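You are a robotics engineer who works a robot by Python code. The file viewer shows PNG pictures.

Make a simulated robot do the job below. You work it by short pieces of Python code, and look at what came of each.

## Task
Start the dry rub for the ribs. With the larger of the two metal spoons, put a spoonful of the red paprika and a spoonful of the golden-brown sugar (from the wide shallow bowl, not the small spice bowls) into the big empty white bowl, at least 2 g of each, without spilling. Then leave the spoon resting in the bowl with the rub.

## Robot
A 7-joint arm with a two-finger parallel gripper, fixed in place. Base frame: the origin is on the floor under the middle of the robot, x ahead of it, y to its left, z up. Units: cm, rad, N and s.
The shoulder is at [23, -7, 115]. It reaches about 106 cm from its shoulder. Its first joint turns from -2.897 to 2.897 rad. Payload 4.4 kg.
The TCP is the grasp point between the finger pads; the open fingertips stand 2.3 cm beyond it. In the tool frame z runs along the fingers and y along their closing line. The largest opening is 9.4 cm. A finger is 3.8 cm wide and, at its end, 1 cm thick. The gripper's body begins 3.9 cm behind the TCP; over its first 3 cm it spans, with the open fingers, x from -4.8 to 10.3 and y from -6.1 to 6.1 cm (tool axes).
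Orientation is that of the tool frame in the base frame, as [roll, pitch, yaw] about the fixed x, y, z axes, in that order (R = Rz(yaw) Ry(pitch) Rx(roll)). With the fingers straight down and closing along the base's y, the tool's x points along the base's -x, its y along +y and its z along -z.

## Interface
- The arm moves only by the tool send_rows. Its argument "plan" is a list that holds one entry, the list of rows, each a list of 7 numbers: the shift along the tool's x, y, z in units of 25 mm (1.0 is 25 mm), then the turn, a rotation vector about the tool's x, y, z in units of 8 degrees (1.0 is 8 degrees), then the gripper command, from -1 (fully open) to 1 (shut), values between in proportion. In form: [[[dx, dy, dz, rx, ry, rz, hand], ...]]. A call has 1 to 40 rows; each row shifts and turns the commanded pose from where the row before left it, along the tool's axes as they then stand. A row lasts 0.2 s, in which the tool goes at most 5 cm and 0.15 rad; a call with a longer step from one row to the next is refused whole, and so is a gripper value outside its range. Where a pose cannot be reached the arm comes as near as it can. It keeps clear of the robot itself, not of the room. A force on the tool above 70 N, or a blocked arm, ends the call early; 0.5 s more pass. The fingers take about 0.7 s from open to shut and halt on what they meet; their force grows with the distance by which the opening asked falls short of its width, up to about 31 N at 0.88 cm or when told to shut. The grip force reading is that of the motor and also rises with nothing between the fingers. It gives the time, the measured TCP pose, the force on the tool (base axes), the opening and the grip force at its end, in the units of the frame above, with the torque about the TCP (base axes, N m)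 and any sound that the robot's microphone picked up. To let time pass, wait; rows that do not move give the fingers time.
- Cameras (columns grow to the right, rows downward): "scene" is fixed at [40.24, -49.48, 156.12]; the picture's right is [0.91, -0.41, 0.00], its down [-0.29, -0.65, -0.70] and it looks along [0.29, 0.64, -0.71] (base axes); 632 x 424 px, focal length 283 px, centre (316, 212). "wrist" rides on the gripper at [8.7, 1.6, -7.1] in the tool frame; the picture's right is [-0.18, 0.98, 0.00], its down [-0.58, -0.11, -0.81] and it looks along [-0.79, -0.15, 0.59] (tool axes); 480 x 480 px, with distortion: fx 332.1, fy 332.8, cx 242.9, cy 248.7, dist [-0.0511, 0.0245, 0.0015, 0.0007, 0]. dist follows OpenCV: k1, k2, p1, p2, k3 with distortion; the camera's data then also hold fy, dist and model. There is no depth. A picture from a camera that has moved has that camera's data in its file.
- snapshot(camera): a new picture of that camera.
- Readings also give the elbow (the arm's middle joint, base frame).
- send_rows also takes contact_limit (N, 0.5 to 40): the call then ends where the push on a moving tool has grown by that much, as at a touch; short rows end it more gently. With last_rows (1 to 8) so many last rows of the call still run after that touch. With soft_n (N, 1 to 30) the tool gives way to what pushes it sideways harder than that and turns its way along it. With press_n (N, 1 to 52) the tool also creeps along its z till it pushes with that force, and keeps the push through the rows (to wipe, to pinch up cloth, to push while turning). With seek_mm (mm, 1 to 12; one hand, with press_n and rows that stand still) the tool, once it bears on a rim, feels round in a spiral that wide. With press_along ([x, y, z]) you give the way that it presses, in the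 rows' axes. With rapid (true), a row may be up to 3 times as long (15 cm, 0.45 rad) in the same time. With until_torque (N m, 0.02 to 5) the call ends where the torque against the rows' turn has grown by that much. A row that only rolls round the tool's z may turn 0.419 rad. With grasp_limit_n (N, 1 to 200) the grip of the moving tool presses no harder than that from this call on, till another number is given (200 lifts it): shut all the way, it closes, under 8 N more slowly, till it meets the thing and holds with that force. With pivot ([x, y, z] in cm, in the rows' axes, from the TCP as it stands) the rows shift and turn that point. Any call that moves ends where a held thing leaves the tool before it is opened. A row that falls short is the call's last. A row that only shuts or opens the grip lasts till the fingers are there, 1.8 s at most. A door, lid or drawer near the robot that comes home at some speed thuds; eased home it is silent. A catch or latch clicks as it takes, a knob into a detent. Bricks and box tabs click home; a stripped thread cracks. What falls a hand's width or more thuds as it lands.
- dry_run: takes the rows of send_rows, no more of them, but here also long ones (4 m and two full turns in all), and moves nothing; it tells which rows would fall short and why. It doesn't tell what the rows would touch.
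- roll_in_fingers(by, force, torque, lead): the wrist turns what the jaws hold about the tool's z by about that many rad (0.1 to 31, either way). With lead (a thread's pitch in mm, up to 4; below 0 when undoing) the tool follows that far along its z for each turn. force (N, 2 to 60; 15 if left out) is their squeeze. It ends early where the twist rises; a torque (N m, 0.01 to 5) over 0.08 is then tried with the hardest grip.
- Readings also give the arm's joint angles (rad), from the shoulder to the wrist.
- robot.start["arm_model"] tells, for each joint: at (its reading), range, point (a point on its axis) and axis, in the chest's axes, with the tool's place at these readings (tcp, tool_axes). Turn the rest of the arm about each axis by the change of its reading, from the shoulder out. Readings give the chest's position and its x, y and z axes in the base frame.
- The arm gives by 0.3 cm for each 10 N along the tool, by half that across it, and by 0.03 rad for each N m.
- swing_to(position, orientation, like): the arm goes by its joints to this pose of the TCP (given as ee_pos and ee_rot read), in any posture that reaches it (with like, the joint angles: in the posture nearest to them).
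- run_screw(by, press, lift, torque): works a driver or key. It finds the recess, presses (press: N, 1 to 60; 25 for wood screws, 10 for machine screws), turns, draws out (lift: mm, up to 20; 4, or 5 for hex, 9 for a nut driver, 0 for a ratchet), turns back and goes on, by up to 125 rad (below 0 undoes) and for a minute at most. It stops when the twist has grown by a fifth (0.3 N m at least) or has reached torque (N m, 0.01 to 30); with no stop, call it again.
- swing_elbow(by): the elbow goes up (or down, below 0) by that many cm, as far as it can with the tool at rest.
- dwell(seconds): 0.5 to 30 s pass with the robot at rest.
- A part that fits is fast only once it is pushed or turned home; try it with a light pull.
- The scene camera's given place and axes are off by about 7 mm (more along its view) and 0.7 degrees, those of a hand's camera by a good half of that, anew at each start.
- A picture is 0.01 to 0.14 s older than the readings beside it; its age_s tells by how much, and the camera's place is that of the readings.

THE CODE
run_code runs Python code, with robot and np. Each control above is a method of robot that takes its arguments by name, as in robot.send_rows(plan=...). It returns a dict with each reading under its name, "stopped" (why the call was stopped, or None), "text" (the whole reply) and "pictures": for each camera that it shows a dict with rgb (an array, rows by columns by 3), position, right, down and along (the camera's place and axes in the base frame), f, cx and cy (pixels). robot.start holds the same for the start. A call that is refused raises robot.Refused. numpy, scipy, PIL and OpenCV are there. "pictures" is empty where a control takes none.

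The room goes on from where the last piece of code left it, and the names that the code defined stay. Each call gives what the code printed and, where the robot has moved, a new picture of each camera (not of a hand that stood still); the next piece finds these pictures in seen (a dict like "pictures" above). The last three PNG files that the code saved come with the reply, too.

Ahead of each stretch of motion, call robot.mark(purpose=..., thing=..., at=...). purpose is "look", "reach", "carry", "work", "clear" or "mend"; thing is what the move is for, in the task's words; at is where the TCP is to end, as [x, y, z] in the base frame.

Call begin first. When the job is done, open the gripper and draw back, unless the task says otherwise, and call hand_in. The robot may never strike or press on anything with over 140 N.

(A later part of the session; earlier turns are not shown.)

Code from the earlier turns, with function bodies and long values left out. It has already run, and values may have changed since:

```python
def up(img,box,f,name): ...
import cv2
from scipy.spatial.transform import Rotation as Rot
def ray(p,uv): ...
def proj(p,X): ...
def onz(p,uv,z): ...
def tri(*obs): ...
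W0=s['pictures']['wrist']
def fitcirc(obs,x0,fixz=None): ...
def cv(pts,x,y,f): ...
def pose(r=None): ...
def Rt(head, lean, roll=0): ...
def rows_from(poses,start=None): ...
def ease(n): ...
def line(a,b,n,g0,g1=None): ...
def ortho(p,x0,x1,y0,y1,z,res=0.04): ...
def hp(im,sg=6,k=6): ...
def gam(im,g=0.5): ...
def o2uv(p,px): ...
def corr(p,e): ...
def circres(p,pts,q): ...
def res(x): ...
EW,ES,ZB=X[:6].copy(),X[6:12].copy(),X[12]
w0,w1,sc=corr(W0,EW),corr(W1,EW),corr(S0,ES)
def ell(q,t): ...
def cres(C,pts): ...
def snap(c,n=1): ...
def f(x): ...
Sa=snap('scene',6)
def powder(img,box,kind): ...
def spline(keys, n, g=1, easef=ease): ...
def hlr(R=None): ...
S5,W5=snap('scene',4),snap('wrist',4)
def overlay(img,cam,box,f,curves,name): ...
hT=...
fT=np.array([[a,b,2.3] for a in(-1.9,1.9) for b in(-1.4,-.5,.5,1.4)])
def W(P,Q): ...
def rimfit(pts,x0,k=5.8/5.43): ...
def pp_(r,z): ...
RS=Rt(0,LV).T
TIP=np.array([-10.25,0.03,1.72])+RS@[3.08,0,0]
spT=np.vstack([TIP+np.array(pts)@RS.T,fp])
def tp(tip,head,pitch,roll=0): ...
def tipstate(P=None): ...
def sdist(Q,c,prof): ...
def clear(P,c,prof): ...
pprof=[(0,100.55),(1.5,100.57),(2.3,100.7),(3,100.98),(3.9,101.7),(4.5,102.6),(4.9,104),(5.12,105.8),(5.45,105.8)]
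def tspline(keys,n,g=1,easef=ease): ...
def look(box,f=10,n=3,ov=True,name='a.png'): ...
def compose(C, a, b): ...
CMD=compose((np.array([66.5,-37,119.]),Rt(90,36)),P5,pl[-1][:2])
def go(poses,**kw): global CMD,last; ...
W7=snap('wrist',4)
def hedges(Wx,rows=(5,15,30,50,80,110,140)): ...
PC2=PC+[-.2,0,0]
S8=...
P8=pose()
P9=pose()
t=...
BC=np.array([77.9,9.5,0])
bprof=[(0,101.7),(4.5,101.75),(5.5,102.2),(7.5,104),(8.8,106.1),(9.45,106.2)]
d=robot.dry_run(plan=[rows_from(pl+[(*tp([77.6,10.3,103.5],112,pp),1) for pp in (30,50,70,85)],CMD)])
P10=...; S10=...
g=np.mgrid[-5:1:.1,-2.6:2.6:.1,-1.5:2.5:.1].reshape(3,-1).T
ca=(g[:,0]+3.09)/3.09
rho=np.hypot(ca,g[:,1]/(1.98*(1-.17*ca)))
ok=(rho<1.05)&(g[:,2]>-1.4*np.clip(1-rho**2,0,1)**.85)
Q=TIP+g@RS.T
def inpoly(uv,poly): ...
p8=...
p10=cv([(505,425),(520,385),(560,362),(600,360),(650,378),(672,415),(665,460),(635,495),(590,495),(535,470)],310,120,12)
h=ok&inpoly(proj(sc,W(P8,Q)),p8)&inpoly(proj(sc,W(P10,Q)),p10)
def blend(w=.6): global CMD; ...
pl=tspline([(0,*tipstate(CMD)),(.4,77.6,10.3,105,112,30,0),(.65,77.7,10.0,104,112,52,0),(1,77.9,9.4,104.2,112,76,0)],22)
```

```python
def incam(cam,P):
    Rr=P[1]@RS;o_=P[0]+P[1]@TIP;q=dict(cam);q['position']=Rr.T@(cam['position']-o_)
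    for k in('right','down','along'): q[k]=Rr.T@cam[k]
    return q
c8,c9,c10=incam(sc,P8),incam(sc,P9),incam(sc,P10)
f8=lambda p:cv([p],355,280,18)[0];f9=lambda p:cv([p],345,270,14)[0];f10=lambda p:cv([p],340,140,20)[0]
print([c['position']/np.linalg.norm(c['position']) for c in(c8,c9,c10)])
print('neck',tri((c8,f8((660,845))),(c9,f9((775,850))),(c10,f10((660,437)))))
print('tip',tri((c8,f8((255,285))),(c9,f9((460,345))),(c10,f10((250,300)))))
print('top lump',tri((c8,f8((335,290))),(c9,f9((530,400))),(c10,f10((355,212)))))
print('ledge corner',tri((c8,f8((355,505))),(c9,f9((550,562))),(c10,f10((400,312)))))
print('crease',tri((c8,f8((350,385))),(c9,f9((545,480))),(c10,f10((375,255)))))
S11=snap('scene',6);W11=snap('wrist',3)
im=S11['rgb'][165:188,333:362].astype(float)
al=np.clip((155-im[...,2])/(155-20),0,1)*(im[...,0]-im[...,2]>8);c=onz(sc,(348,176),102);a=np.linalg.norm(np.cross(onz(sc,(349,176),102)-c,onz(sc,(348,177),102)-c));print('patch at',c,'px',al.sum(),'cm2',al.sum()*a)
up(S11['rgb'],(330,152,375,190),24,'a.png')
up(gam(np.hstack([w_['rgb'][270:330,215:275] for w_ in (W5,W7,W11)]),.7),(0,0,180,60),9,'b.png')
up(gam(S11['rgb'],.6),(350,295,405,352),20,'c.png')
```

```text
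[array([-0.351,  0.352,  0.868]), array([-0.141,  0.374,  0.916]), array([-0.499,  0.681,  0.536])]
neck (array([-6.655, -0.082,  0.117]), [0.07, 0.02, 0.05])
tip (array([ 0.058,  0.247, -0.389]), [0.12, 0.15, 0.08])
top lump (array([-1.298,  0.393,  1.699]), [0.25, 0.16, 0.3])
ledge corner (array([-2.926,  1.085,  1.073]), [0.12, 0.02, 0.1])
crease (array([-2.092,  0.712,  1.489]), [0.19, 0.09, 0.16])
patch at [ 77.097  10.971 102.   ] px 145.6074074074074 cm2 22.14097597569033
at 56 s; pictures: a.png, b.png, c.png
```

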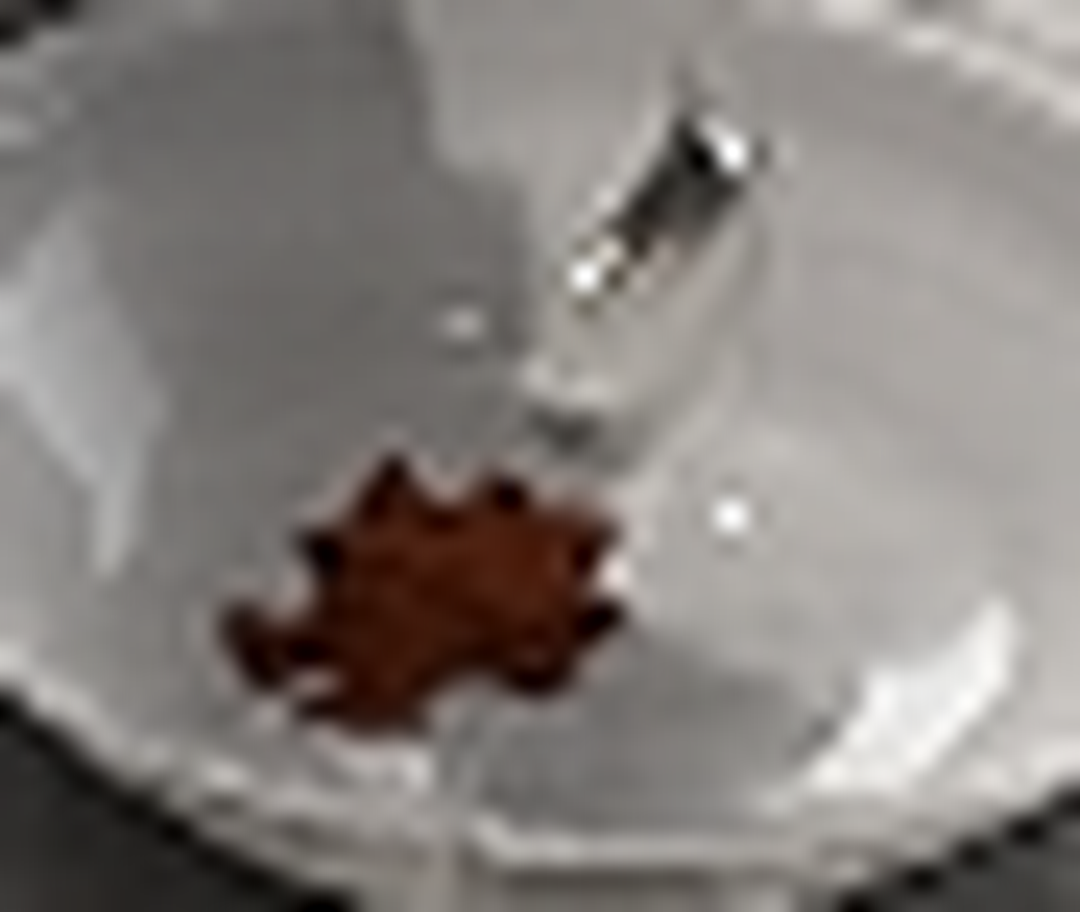

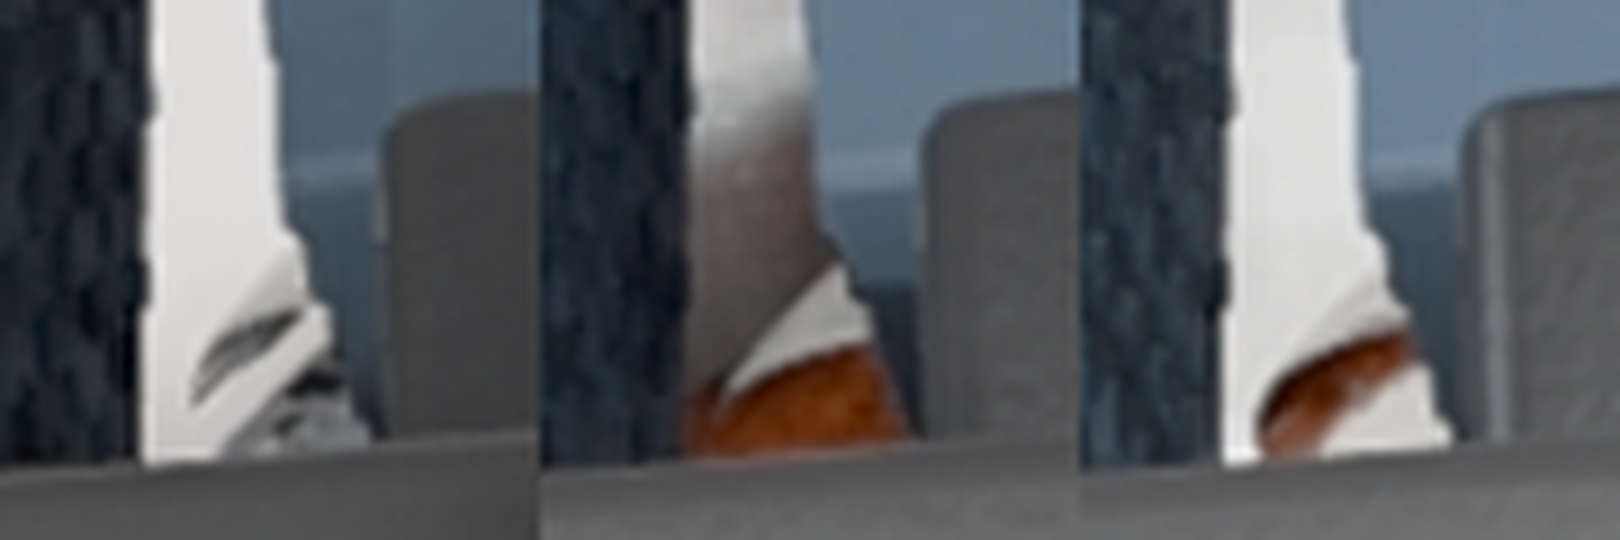

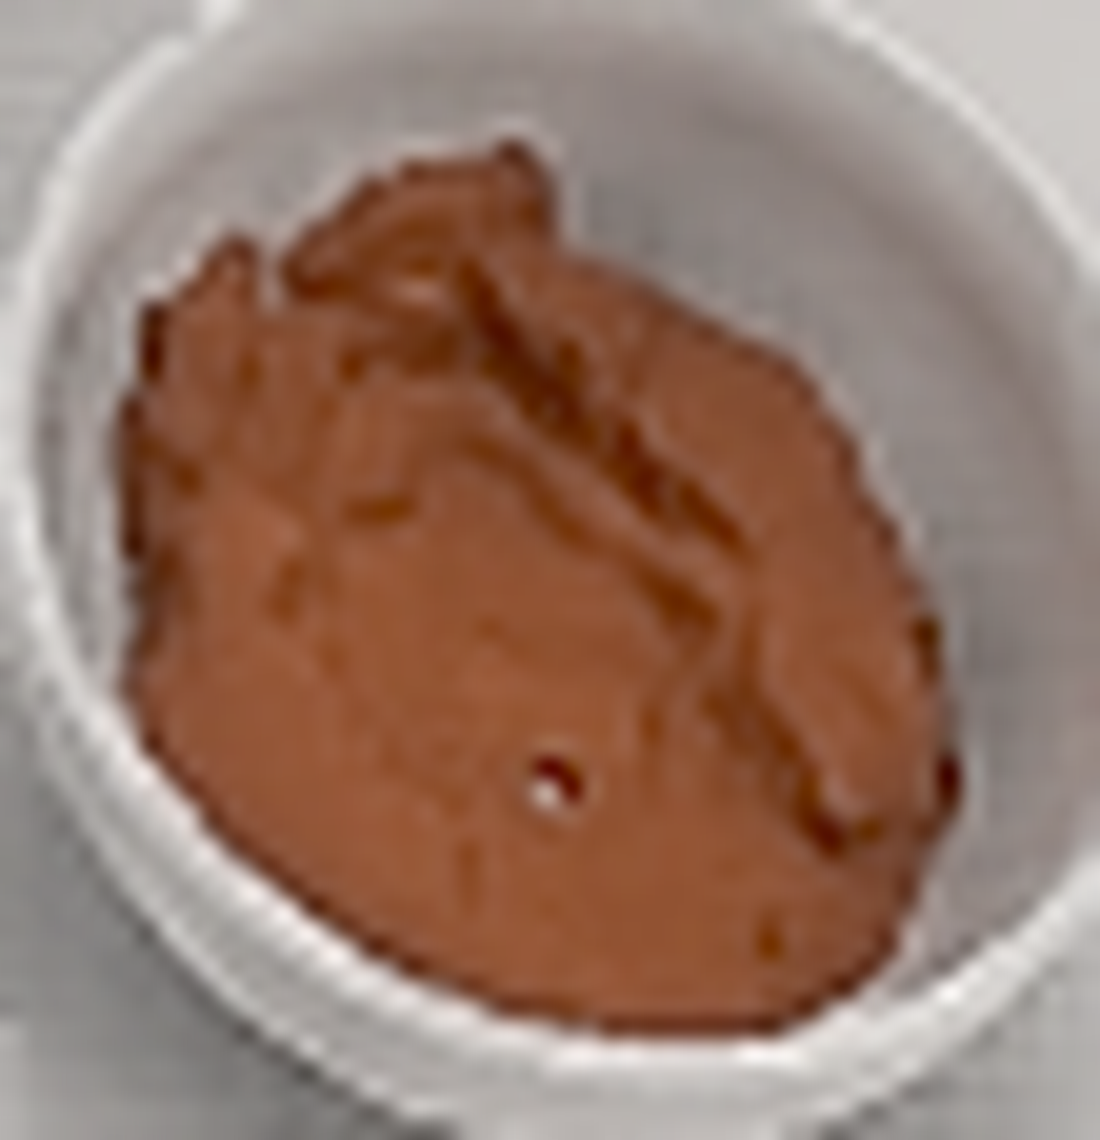

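```python
UC=np.array([80.3,28.25,0]);HD=108;hv=np.array([np.cos(np.radians(HD)),np.sin(np.radians(HD)),0])
sprof=[(0,101.6),(3.2,101.62),(4.0,101.9),(4.9,102.6),(6.2,104.3),(7.3,106.0),(7.8,106.4),(8.3,106.35)]
def U(rr,z): return UC+rr*hv+[0,0,z]
for rr,z in [(-3,103.3),(-3,101.75),(-2.5,101.75),(-2,101.75),(-1,101.75),(0,101.75),(1,101.75),(2,101.75),(3,101.78),(4,102.1),(4.8,102.75),(5.5,103.7),(6,105)]:
    print(rr,z,[(pp,*clear(tp(U(rr,z),HD,pp),UC,sprof).round(2).tolist()) for pp in range(0,86,2) if (lambda c:c[0]>.05 and c[1]>.3)(clear(tp(U(rr,z),HD,pp),UC,sprof))][:3])
def ring(c,r_,z): return np.stack([c[0]+r_*np.cos(t),c[1]+r_*np.sin(t),z+0*t],1)
t=np.linspace(0,2*np.pi,41)[:-1]
overlay(W0['rgb'],w0,(255,225,375,310),11,[ring(UC,8.3,106.45),ring(UC,4.9,102.7),ring(UC,4.2,101.2)],'b.png')
overlay(Sa['rgb'],sc,(300,115,365,160),18,[ring(UC,8.3,106.45),ring(UC,4.9,102.7),ring(UC,4.2,101.2)],'c.png')
blend(.4)
pl=tspline([(0,*tipstate(CMD)),(.3,78.6,13.5,108.3,111,60,0),(.62,80.3,22.5,109,109,53,0),(.8,*U(-2.2,106.5),HD,54,0),(1,*U(-2.3,103.2),HD,55,0)],18)
print(np.array([np.r_[clear(P,BC,bprof),clear(P,UC,sprof)] for P in pl]).T.round(1),np.abs(np.array(rows_from(pl,CMD))).max(0))
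print(robot.dry_run(plan=[rows_from(pl+[(*tp(U(-2.3,101.6),HD,55),1),(*tp(U(3,101.7),HD,30),1),(*tp(U(4,110),HD,-10),1)],CMD)])['text'])
```

```text
-3 103.3 [(48, 0.11, 1.38), (50, 0.22, 1.57), (52, 0.32, 1.77)]
-3 101.75 [(66, 0.1, 1.97), (68, 0.13, 2.18), (70, 0.13, 2.39)]
-2.5 101.75 [(58, 0.13, 1.51), (60, 0.13, 1.72), (62, 0.13, 1.94)]
-2 101.75 [(50, 0.09, 1.06), (52, 0.13, 1.28), (54, 0.14, 1.49)]
-1 101.75 [(42, 0.07, 0.77), (44, 0.09, 1.05), (46, 0.1, 1.34)]
0 101.75 [(42, 0.07, 1.33), (44, 0.09, 1.65), (46, 0.11, 1.96)]
1 101.75 [(42, 0.08, 1.9), (44, 0.09, 2.24), (46, 0.1, 2.58)]
2 101.75 [(42, 0.07, 2.26), (44, 0.09, 2.62), (46, 0.1, 2.99)]
3 101.78 [(40, 0.07, 2.26), (42, 0.1, 2.66), (44, 0.11, 3.05)]
4 102.1 [(28, 0.13, 0.59), (30, 0.15, 1.02), (32, 0.15, 1.45)]
4.8 102.75 [(24, 0.17, 0.62), (26, 0.17, 1.07), (28, 0.17, 1.51)]
5.5 103.7 [(18, 0.19, 0.37), (20, 0.19, 0.83), (22, 0.19, 1.29)]
6 105 [(12, 0.54, 0.35), (14, 0.54, 0.82), (16, 0.54, 1.3)]
[[ 2.6  3.1  3.7  4.6  5.5  5.8  4.7  3.2  2.7  3.4  4.3  4.9  4.7  4.4  4.1  4.   3.9  3.8]
 [ 8.   8.2  8.7  9.2  9.7 10.   9.7  8.8  7.9  7.6  7.4  6.9  6.2  5.5  4.9  4.5  4.3  4.3]
 [10.4 10.2  9.9  9.4  8.6  7.6  6.3  4.4  2.7  2.7  3.1  3.2  2.7  2.1  1.7  1.3  1.1  1. ]
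 [12.7 12.8 12.9 12.9 12.8 12.4 11.5 10.1  8.6  7.7  7.1  5.9  4.9  4.1  3.3  2.8  2.5  2.4]] [0.836 0.547 0.624 0.056 0.427 0.044 1.   ]
every row is in reach
at 56 s; pictures: scene, wrist, b.png, c.png
```

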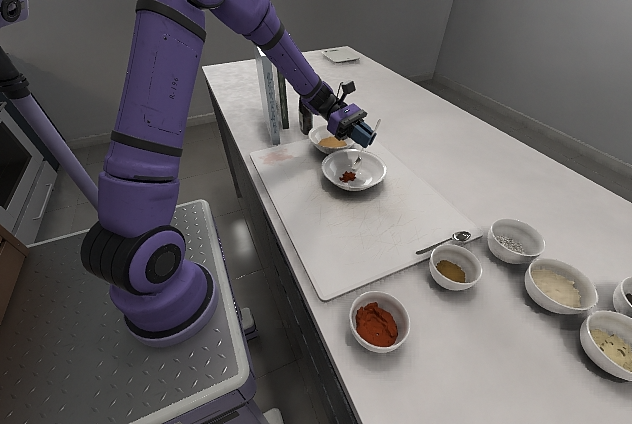

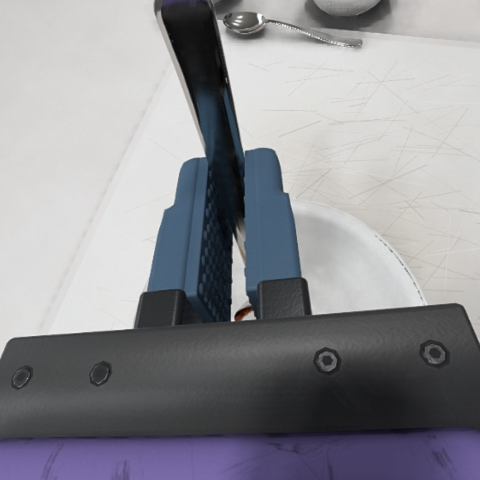

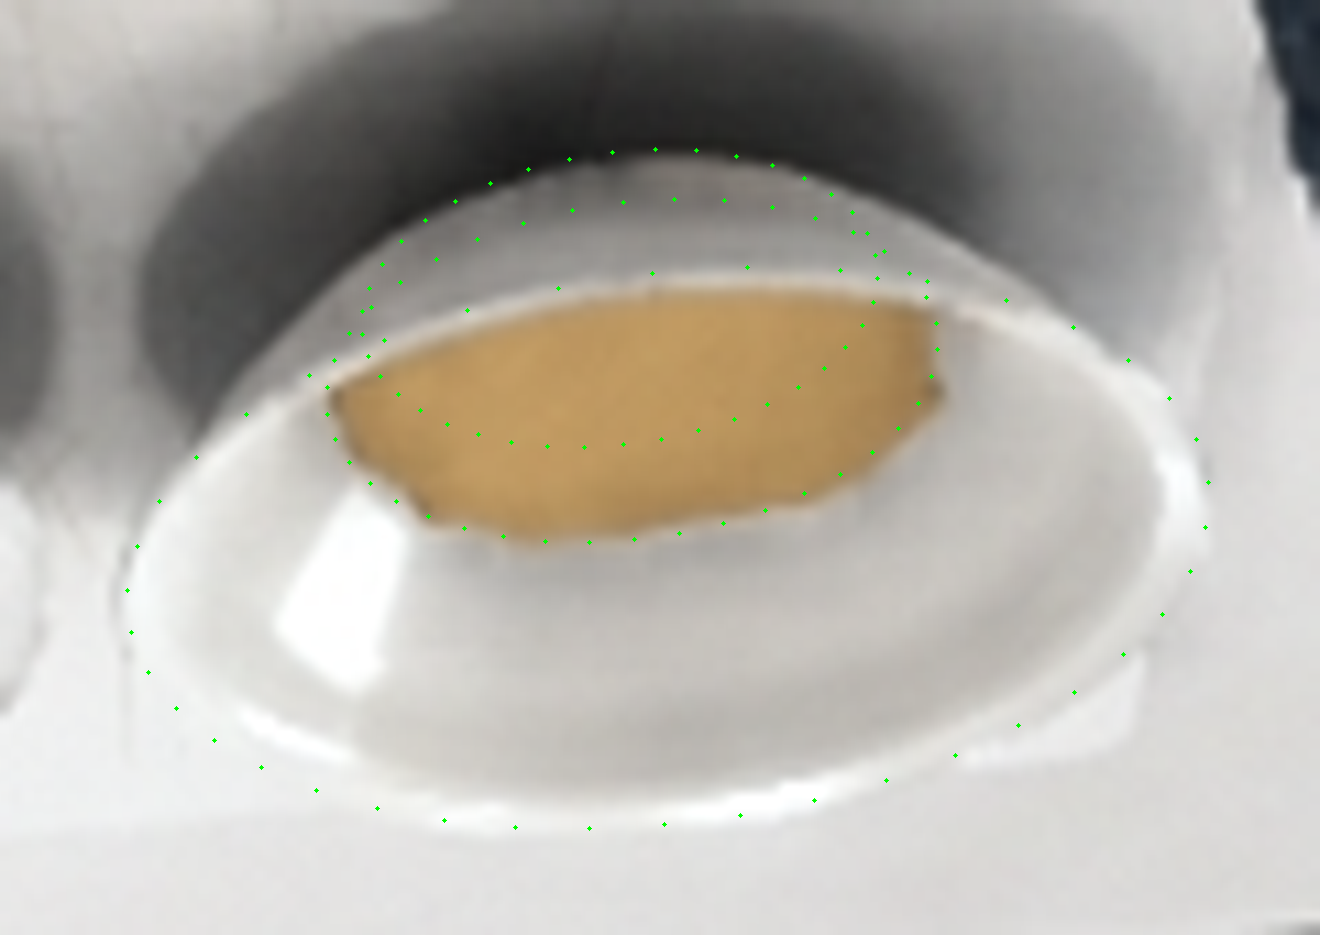

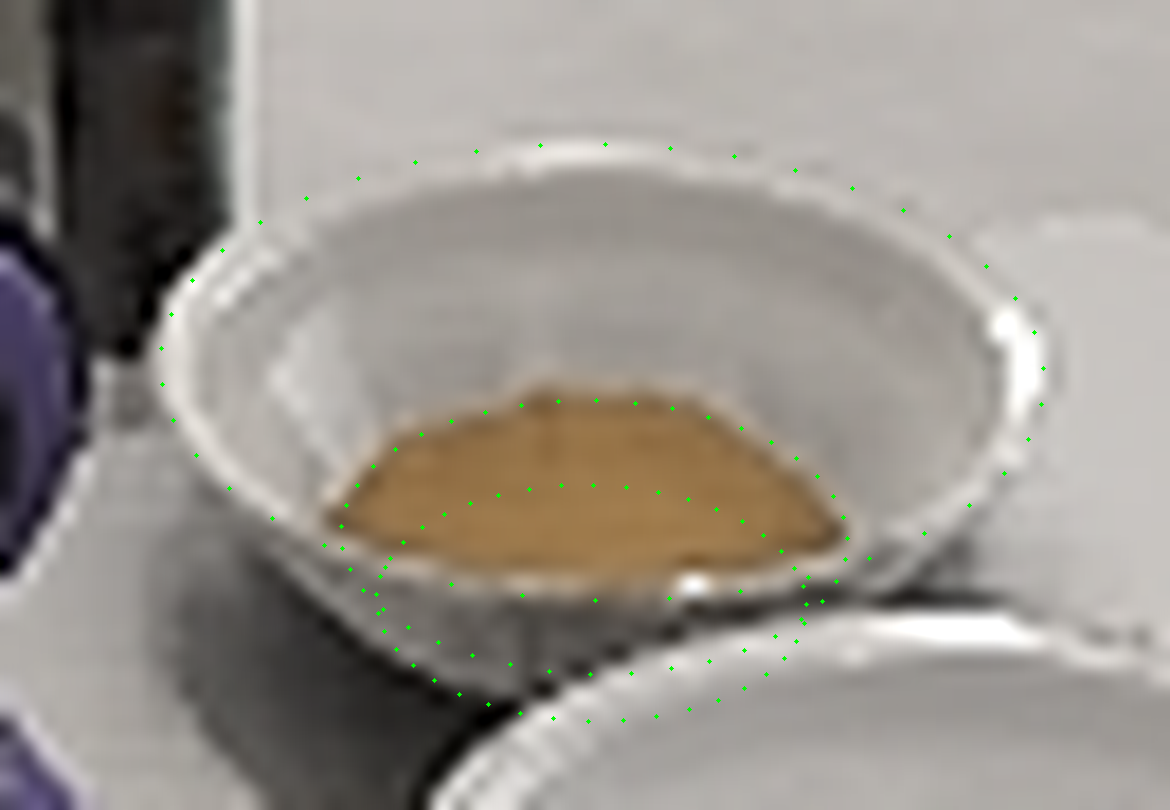

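```python
robot.mark(purpose='carry',thing='larger metal spoon, to the golden-brown sugar',at=pl[-1][0].tolist())
r=go(pl)
S12=look((290,85,400,200),f=10,ov=True);P12=pose();W12=snap('wrist',3)
up(W12['rgb'],(200,0,480,330),4,'b.png')
```

```text
time_s: 59.9
ee_pos: [82.94, 19.64, 114.75]
ee_rot: [-3.138, -0.914, -1.259]
wrist_force: [0.0, -0.3, -0.3]
moment: [0.0, -0.01, 0.02]
width: 1.0
gripper_force: 31.3
joint angles: [-0.695, 0.7, -0.105, 1.541, -0.822, 1.342, -0.895]
elbow: [48.97, 13.78, 148.04]
joints allow a turn about the tool's z of: [5.236, -2.269]
chest position: [23.29, 0.02, 114.94]
chest axes: [[1.0, 0.0, -0.0014], [0.0, 1.0, -0.0004], [0.0014, 0.0004, 1.0]]
tip read [ 81.117  26.036 103.048 107.846  55.368  -0.221] aim [ 81.011  26.063 103.2   108.     55.     -0.   ]
at 60 s; pictures: scene, wrist, a.png, b.png
```

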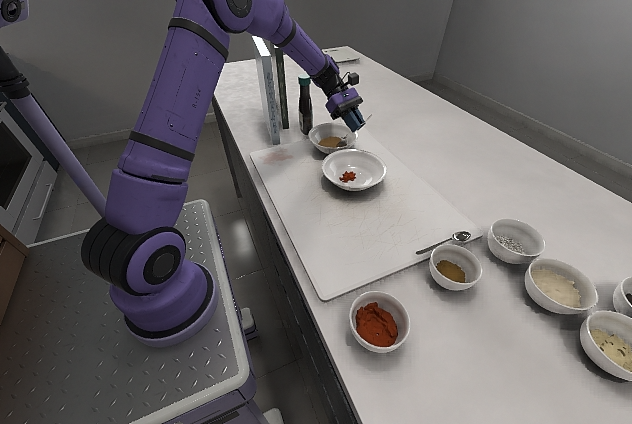

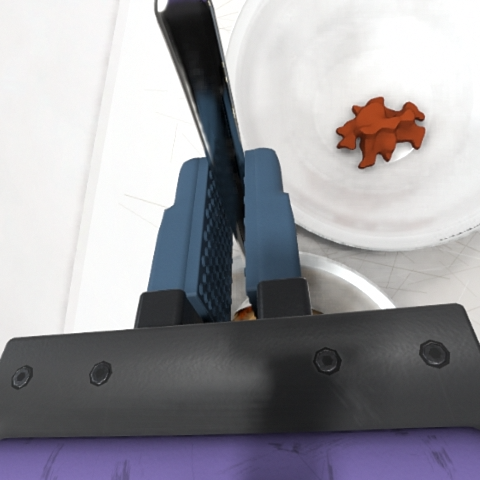

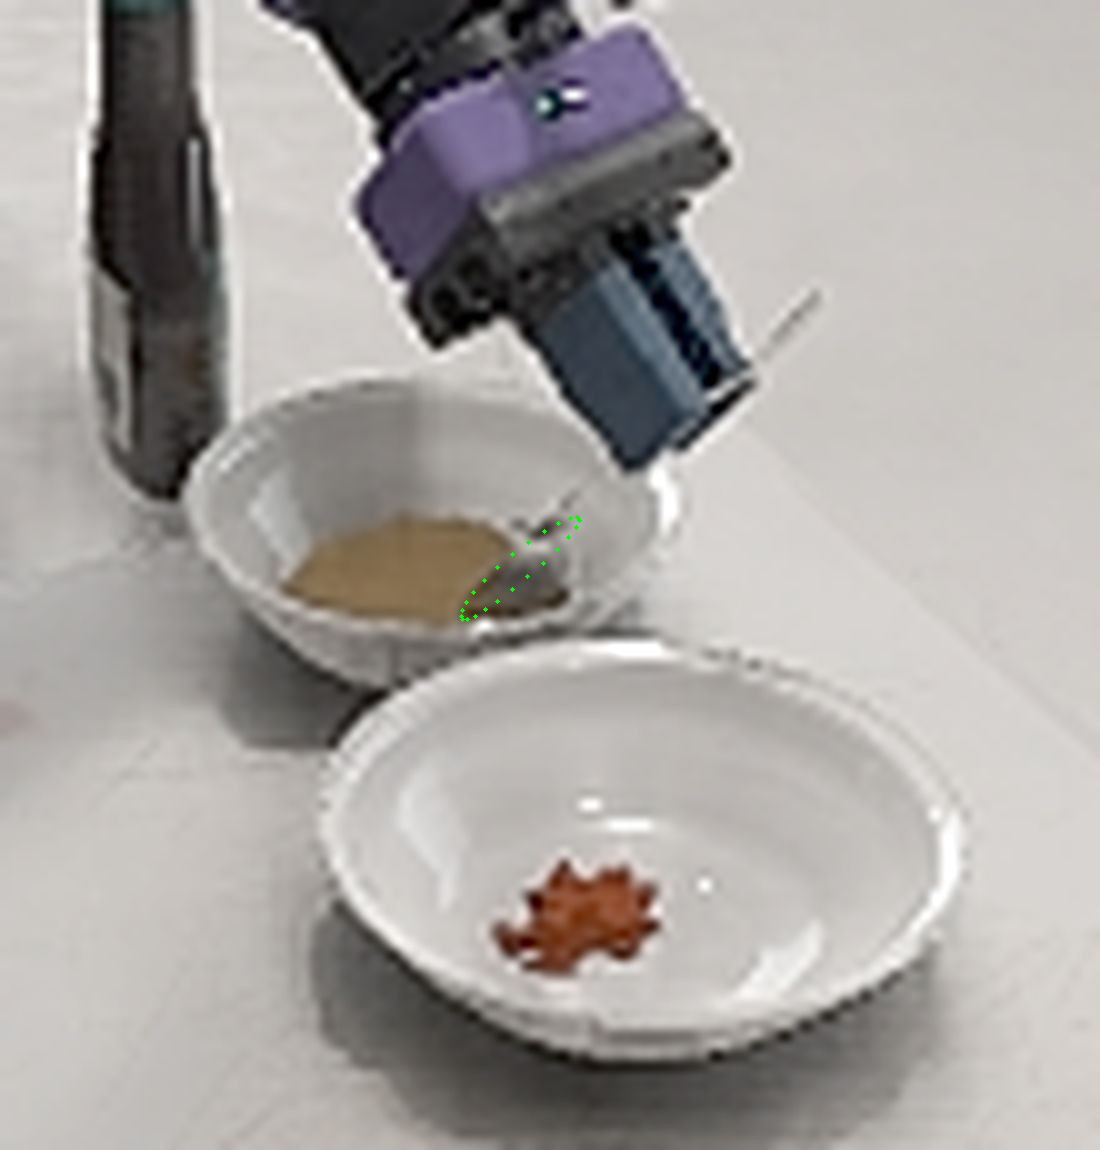

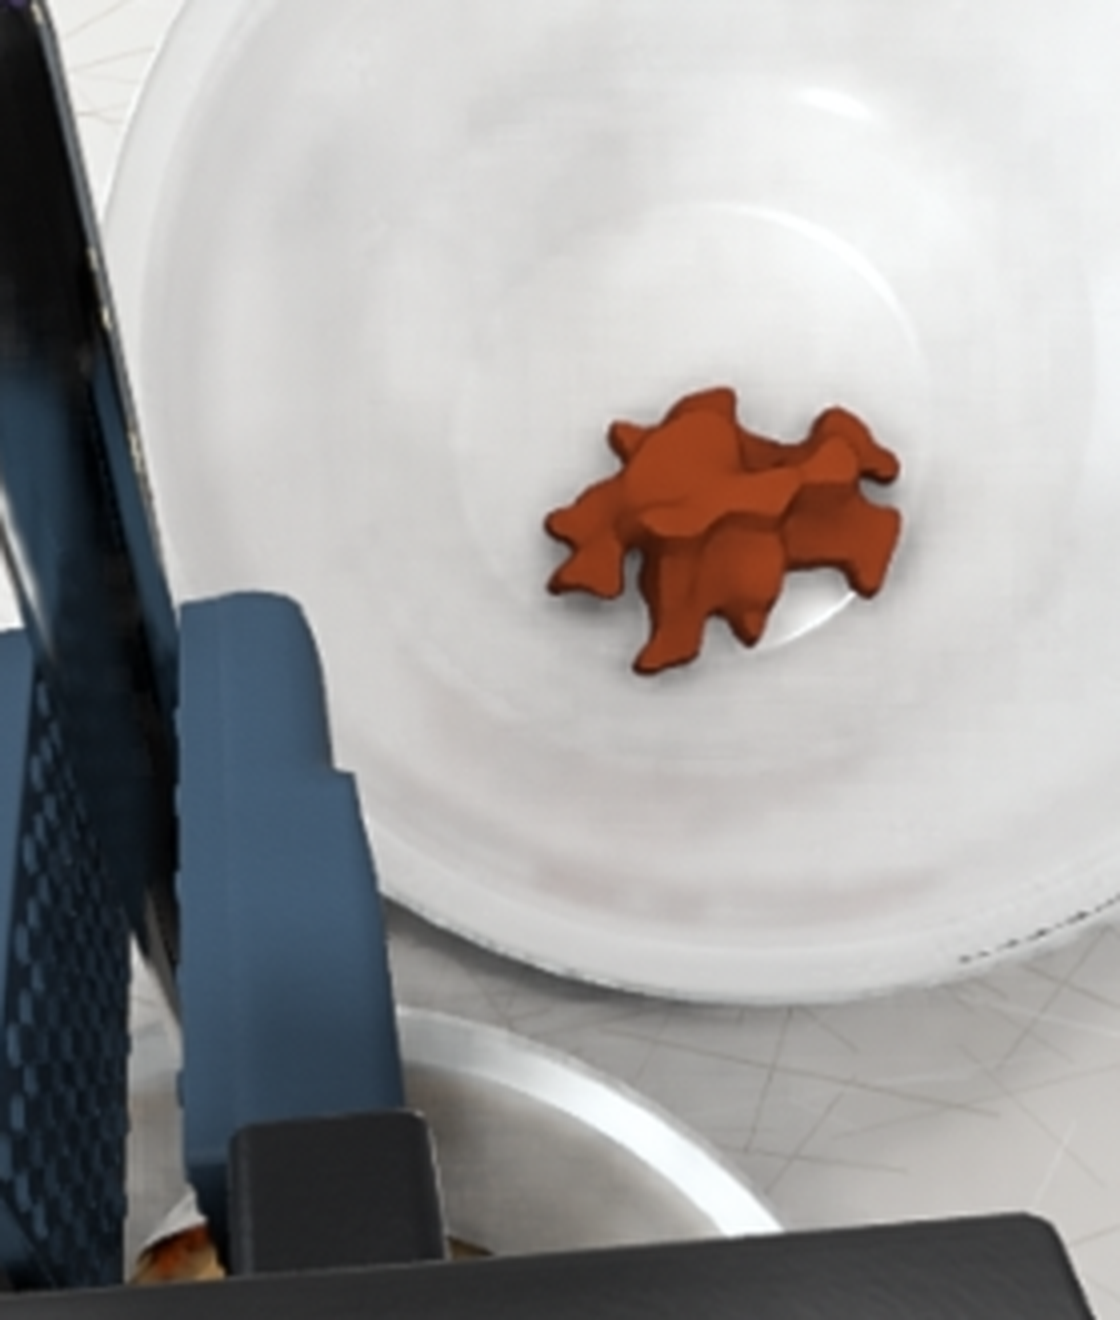

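```python
w12=corr(W12,EW)
cp=powder(W12['rgb'],(325,85,435,180),'p')[::4];Q=np.array([onz(w12,q,102)[:2] for q in cp]);print('paprika area',cv2.contourArea(Q.astype(np.float32)),Q.mean(0))
print('sugar rim r',[np.hypot(*(onz(w12,q,106.4)-UC)[:2]).round(2) for q in cv([(410,1008),(520,1030),(630,1088),(720,1165),(780,1228)],200,0,4)])
print('big rim r',[np.hypot(*(onz(w12,q,106.15)-BC)[:2]).round(2) for q in cv([(180,10),(110,200),(400,895),(600,985),(780,1005),(950,985),(1110,930)],200,0,4)])
print(tri((w12,cv([(645,662)],200,0,4)[0]),(sc,cv([(565,866)],290,85,10)[0])),tri((w12,cv([(868,585)],200,0,4)[0]),(sc,cv([(503,930)],290,85,10)[0])))
blend(.35)
t0=tipstate(CMD);t1=np.r_[U(-2.15,102.3),HD,55,0]
pl=[(*tp(q[:3],*q[3:]),1) for q in np.linspace(t0,t1,5)[1:]]
pl+=[(*tp(U(-2.15+(102.3-z)*.25,z),HD,55),1) for z in np.arange(102.23,101.3,-.07)]
robot.mark(purpose='work',thing='golden-brown sugar (dip the spoon in)',at=pl[-1][0].tolist())
r=go(pl,contact_limit=1.3)
if r['stopped']: CMD=(CMD[0],pl[-1][1])
S13=look((290,85,400,200),f=10,ov=True);W13=snap('wrist',3)
up(gam(np.hstack([w_['rgb'][:330,130:300] for w_ in (W12,W13)]),.7),(0,0,340,330),4,'b.png')
print(hedges(W12).T);print(hedges(W13).T)
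```

```text
paprika area 15.11954505696849 [76.825 11.24 ]
sugar rim r [np.float64(8.21), np.float64(8.33), np.float64(8.3), np.float64(8.23), np.float64(8.27)]
big rim r [np.float64(9.29), np.float64(9.23), np.float64(9.49), np.float64(9.69), np.float64(9.78), np.float64(9.87), np.float64(9.96)]
(array([ 77.684,  13.559, 101.921]), [0.1, 0.1]) (array([ 74.408,  11.607, 101.867]), [0.17, 0.17])
time_s: 63.8
ee_pos: [82.73, 20.13, 113.3]
ee_rot: [-3.139, -0.911, -1.262]
wrist_force: [-0.1, 0.1, 0.5]
moment: [0.06, -0.02, -0.03]
width: 1.0
gripper_force: 31.1
joint angles: [-0.698, 0.719, -0.103, 1.546, -0.82, 1.328, -0.874]
elbow: [49.21, 14.41, 147.44]
joints allow a turn about the tool's z of: [5.236, -2.269]
chest position: [23.28, 0.02, 114.94]
chest axes: [[1.0, 0.0, -0.0014], [0.0, 1.0, -0.0004], [0.0014, 0.0004, 1.0]]
stopped in row 16: the force on the tool changed by as much as was asked; the commanded pose now lies on the row's line, as far along as the tool got
tip read [ 80.913  26.564 101.618 107.679  55.196  -0.16 ] aim [ 80.889  26.438 101.32  108.     55.     -0.   ]
[[  5.   15.   30.   50.   80.  110.  140. ]
 [153.5 154.8 160.2 167.9 179.3 190.1 200.4]
 [212.9 215.3 218.6 222.8 229.1 235.1 240.7]]
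[[  5.   15.   30.   50.   80.  110.  140. ]
 [154.4 156.1 161.4 169.1 180.  190.4 200.6]
 [213.8 215.8 219.4 223.5 229.5 235.4 240.8]]
at 66 s; pictures: scene, wrist, a.png, b.png
```

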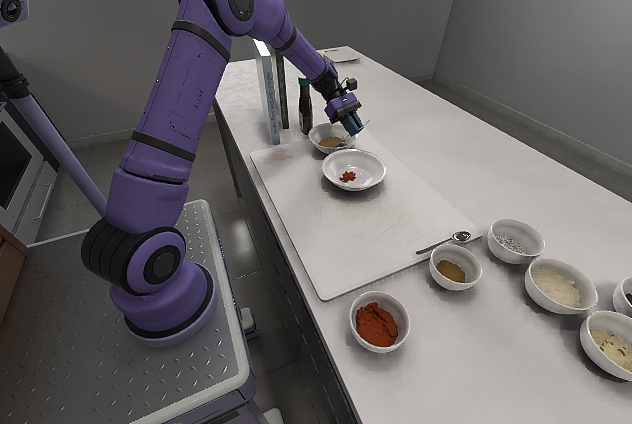

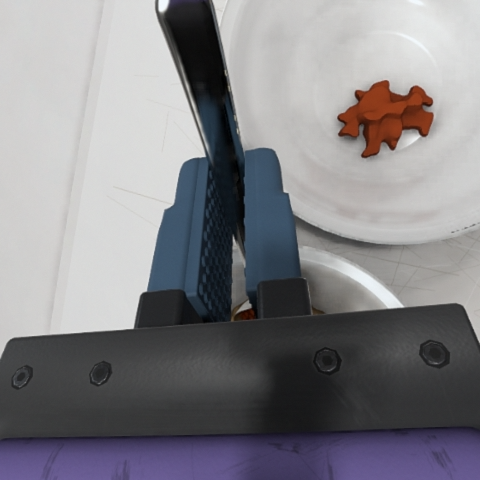

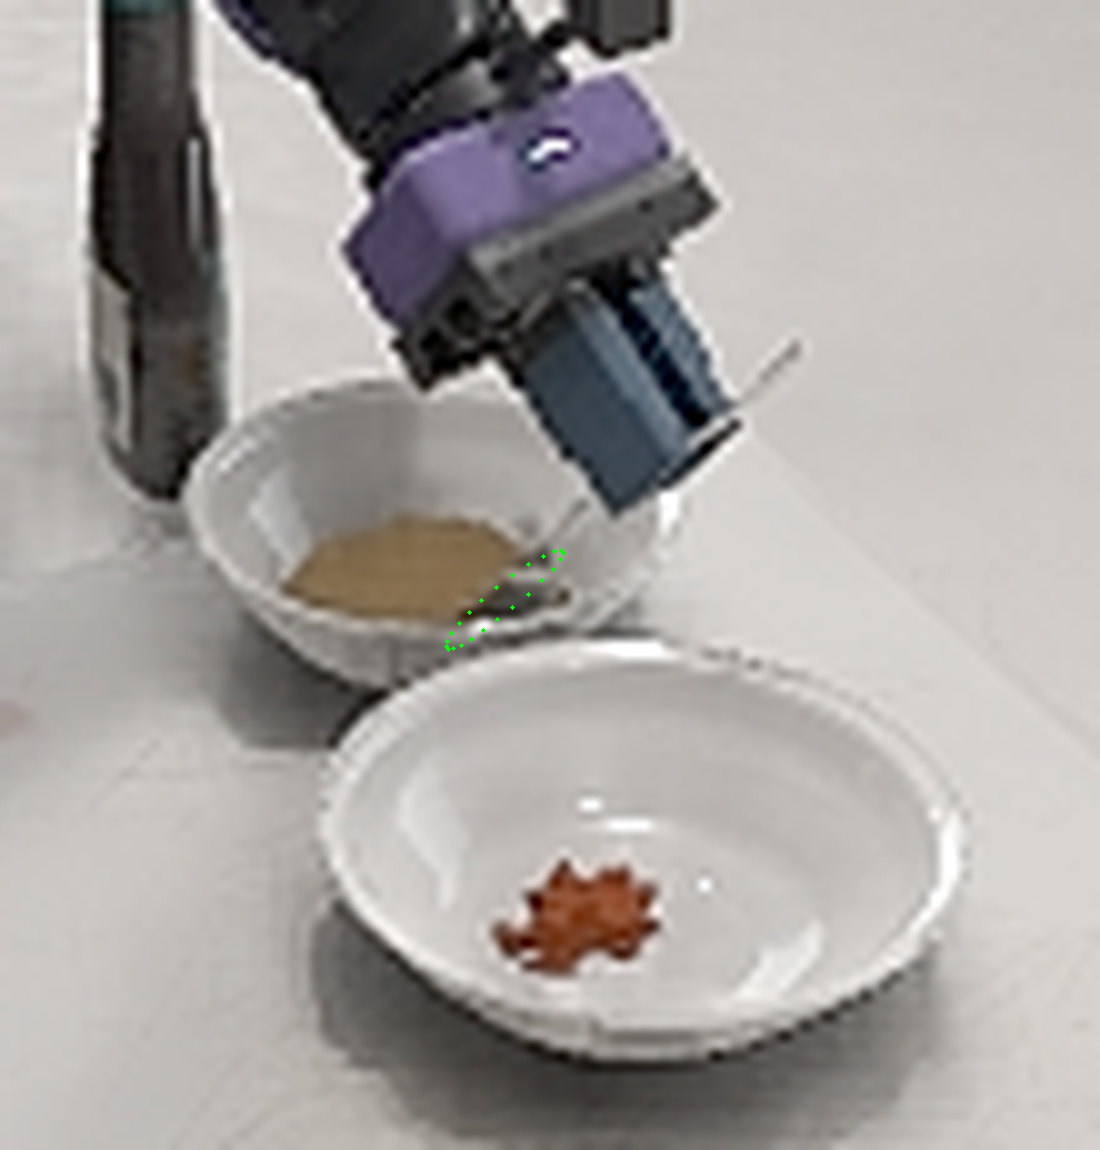

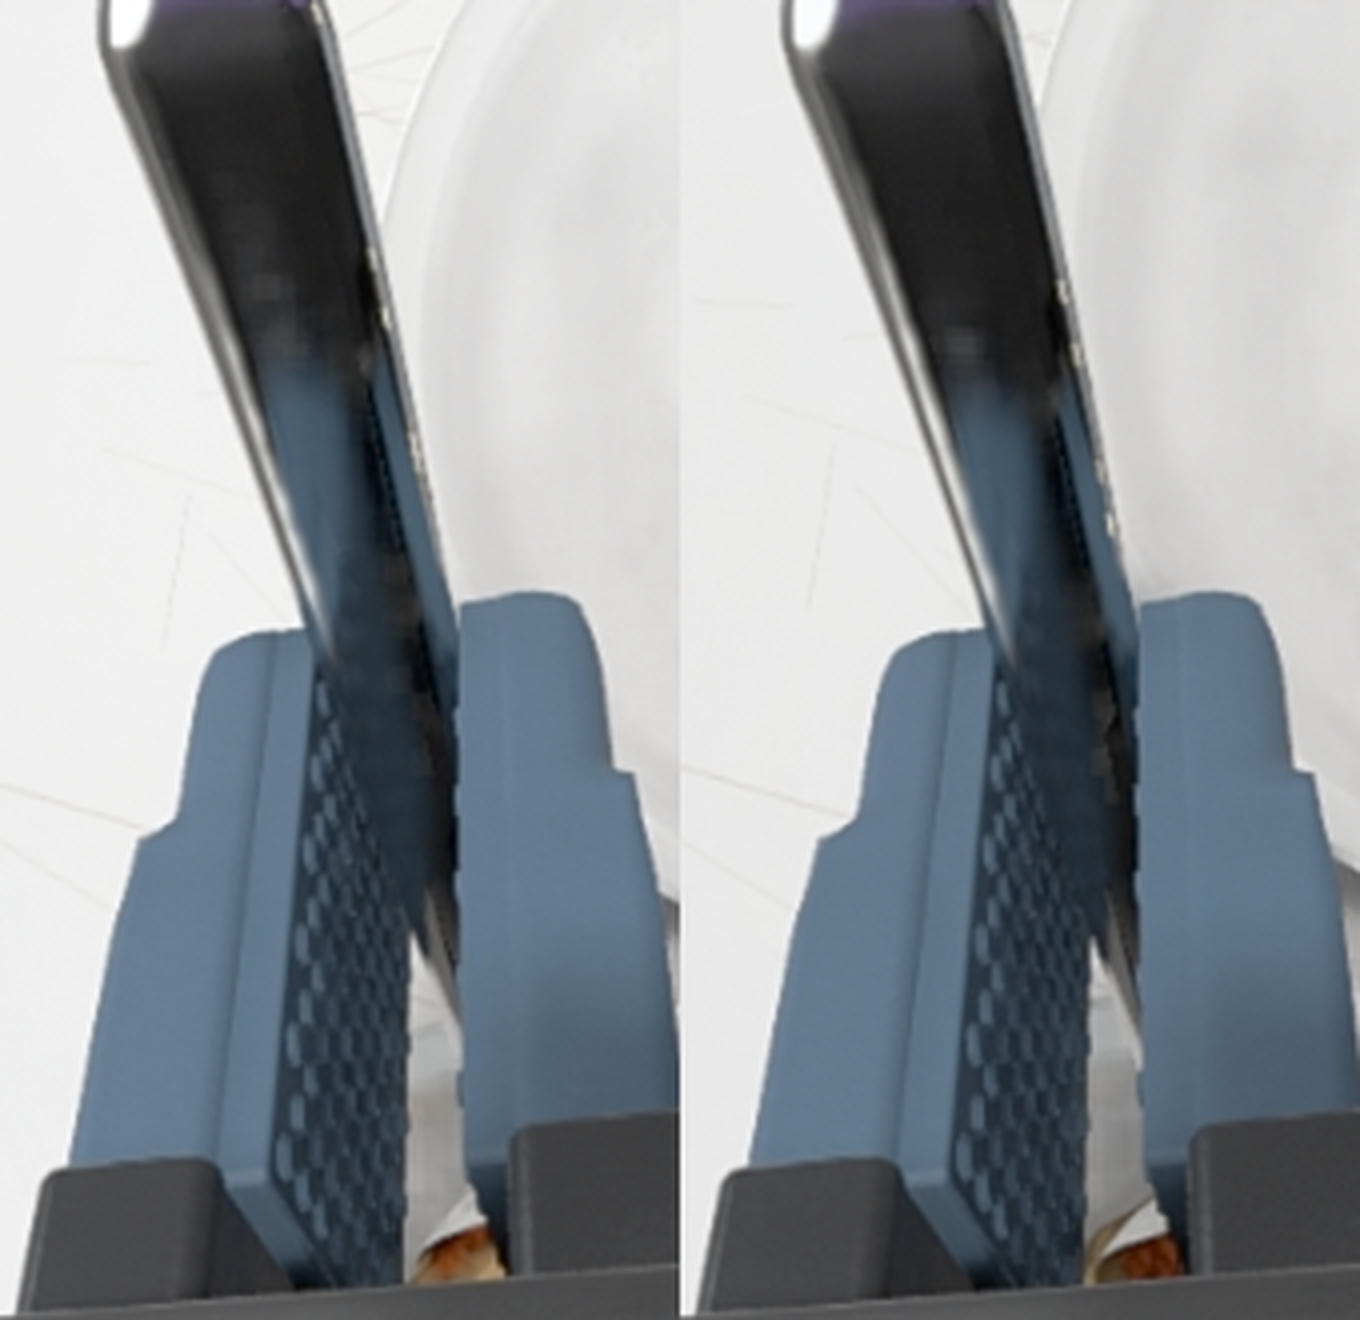

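```python
BC=np.array([78.15,9.75,0])
K=[(.9,-1.0,101.72,49),(1.9,0,101.73,45),(3.3,1.5,101.73,43),(4.5,2.8,101.77,41),(5.2,3.5,101.9,37),(6.1,4.2,102.27,31),(7,4.85,102.82,26),(8,5.5,103.7,21),(9.2,5.8,105,14),(10.7,5.2,107,5),(12.3,4.2,109.3,-5)]
pl=tspline([(0,*tipstate(CMD))]+[(t_,*U(rr,z),HD,pp,0) for t_,rr,z,pp in K],33)
print(np.array([np.r_[clear(P,UC,sprof),clear(P,BC,bprof)[1]] for P in pl]).T.round(2))
d=robot.dry_run(plan=[rows_from(pl,CMD)])['text'];print(d)
if 'every row' in d:
    robot.mark(purpose='work',thing='golden-brown sugar (scoop a spoonful)',at=pl[-1][0].tolist())
    r=go(pl,contact_limit=4)
    S14=look((295,95,395,195),f=12,ov=False);P14=pose()
```

```text
[[0.03 0.04 0.06 0.08 0.09 0.09 0.09 0.08 0.08 0.07 0.07 0.06 0.07 0.08 0.15 0.18 0.16 0.17 0.13 0.24 0.45 0.73 1.16 1.68 2.19 2.64 3.07 3.47 3.8
  4.08 4.28 4.4  4.45]
 [1.74 1.73 1.72 1.72 1.72 1.7  1.71 1.74 1.86 2.04 2.25 2.32 2.34 2.31 2.01 1.63 1.33 1.14 1.11 1.03 0.89 0.76 0.68 0.66 0.63 0.63 0.66 0.68 0.71
  0.73 0.75 0.76 0.77]
 [3.57 3.53 3.47 3.39 3.32 3.25 3.19 3.   2.92 2.94 3.03 3.17 3.37 3.44 3.09 2.64 2.28 2.04 1.93 1.78 1.55 1.31 1.09 0.92 0.78 0.64 0.5  0.39 0.28
  0.2  0.14 0.1  0.09]]
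every row is in reach
time_s: 76.6
ee_pos: [83.0, 18.96, 109.34]
ee_rot: [-3.14, 0.138, -1.259]
wrist_force: [-0.1, 0.4, -0.7]
moment: [-0.05, 0.0, 0.01]
width: 1.0
gripper_force: 31.2
joint angles: [-0.113, 0.653, 0.372, 1.648, -0.113, 0.86, -1.396]
elbow: [53.99, -1.87, 149.7]
joints allow a turn about the tool's z of: [5.236, -2.269]
chest position: [23.29, -0.03, 114.94]
chest axes: [[1.0, 0.0, -0.0015], [0.0, 1.0, 0.0], [0.0015, 0.0, 1.0]]
tip read [ 79.084  31.837 109.31  107.86   -4.907  -0.091] aim [ 79.002  32.244 109.3   108.     -5.      0.   ]
at 77 s; pictures: scene, wrist, a.png
```

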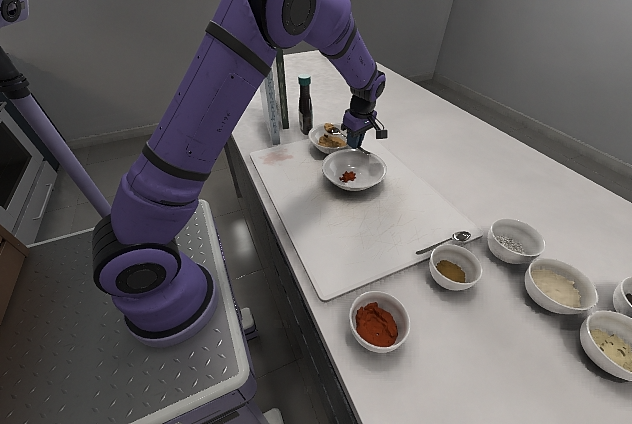

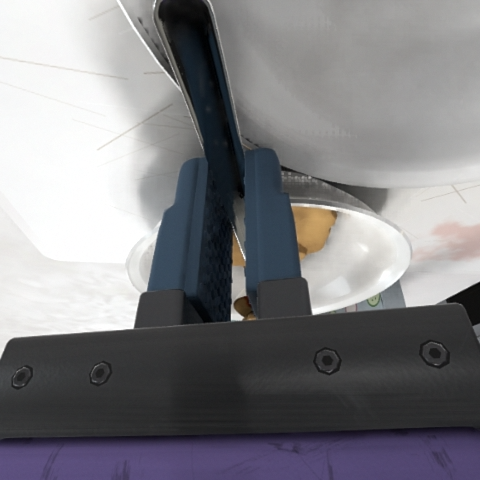

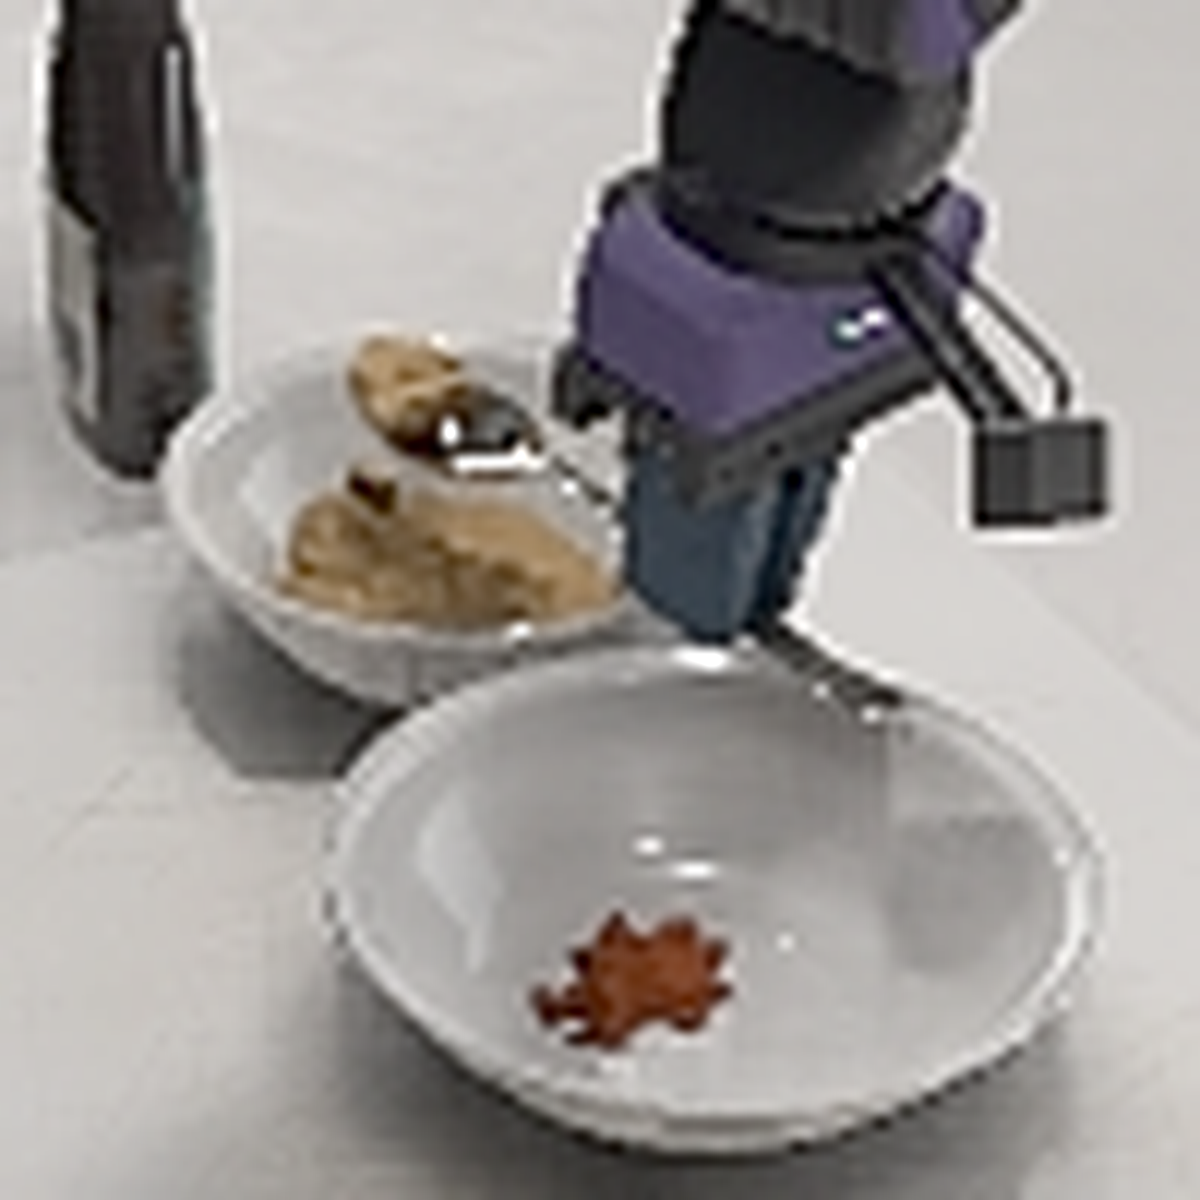

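```python
W14=snap('wrist',3);S14=snap('scene',6)
up(gam(np.hstack([w_['rgb'][:330,110:300] for w_ in (W12,W14)]),.7),(0,0,380,330),4,'b.png')
up(np.clip(128+3*(S14['rgb'].astype(int)-S12['rgb']),0,255).astype(np.uint8),(295,95,395,195),10,'a.png')
overlay(gam(S14['rgb'],.7),sc,(312,112,382,162),20,[W(P14,spT[:24]+[0,-.25,0]),W(P14,fT),W(P14,hT)],'c.png')
```

```text
at 77 s; pictures: b.png, a.png, c.png
```

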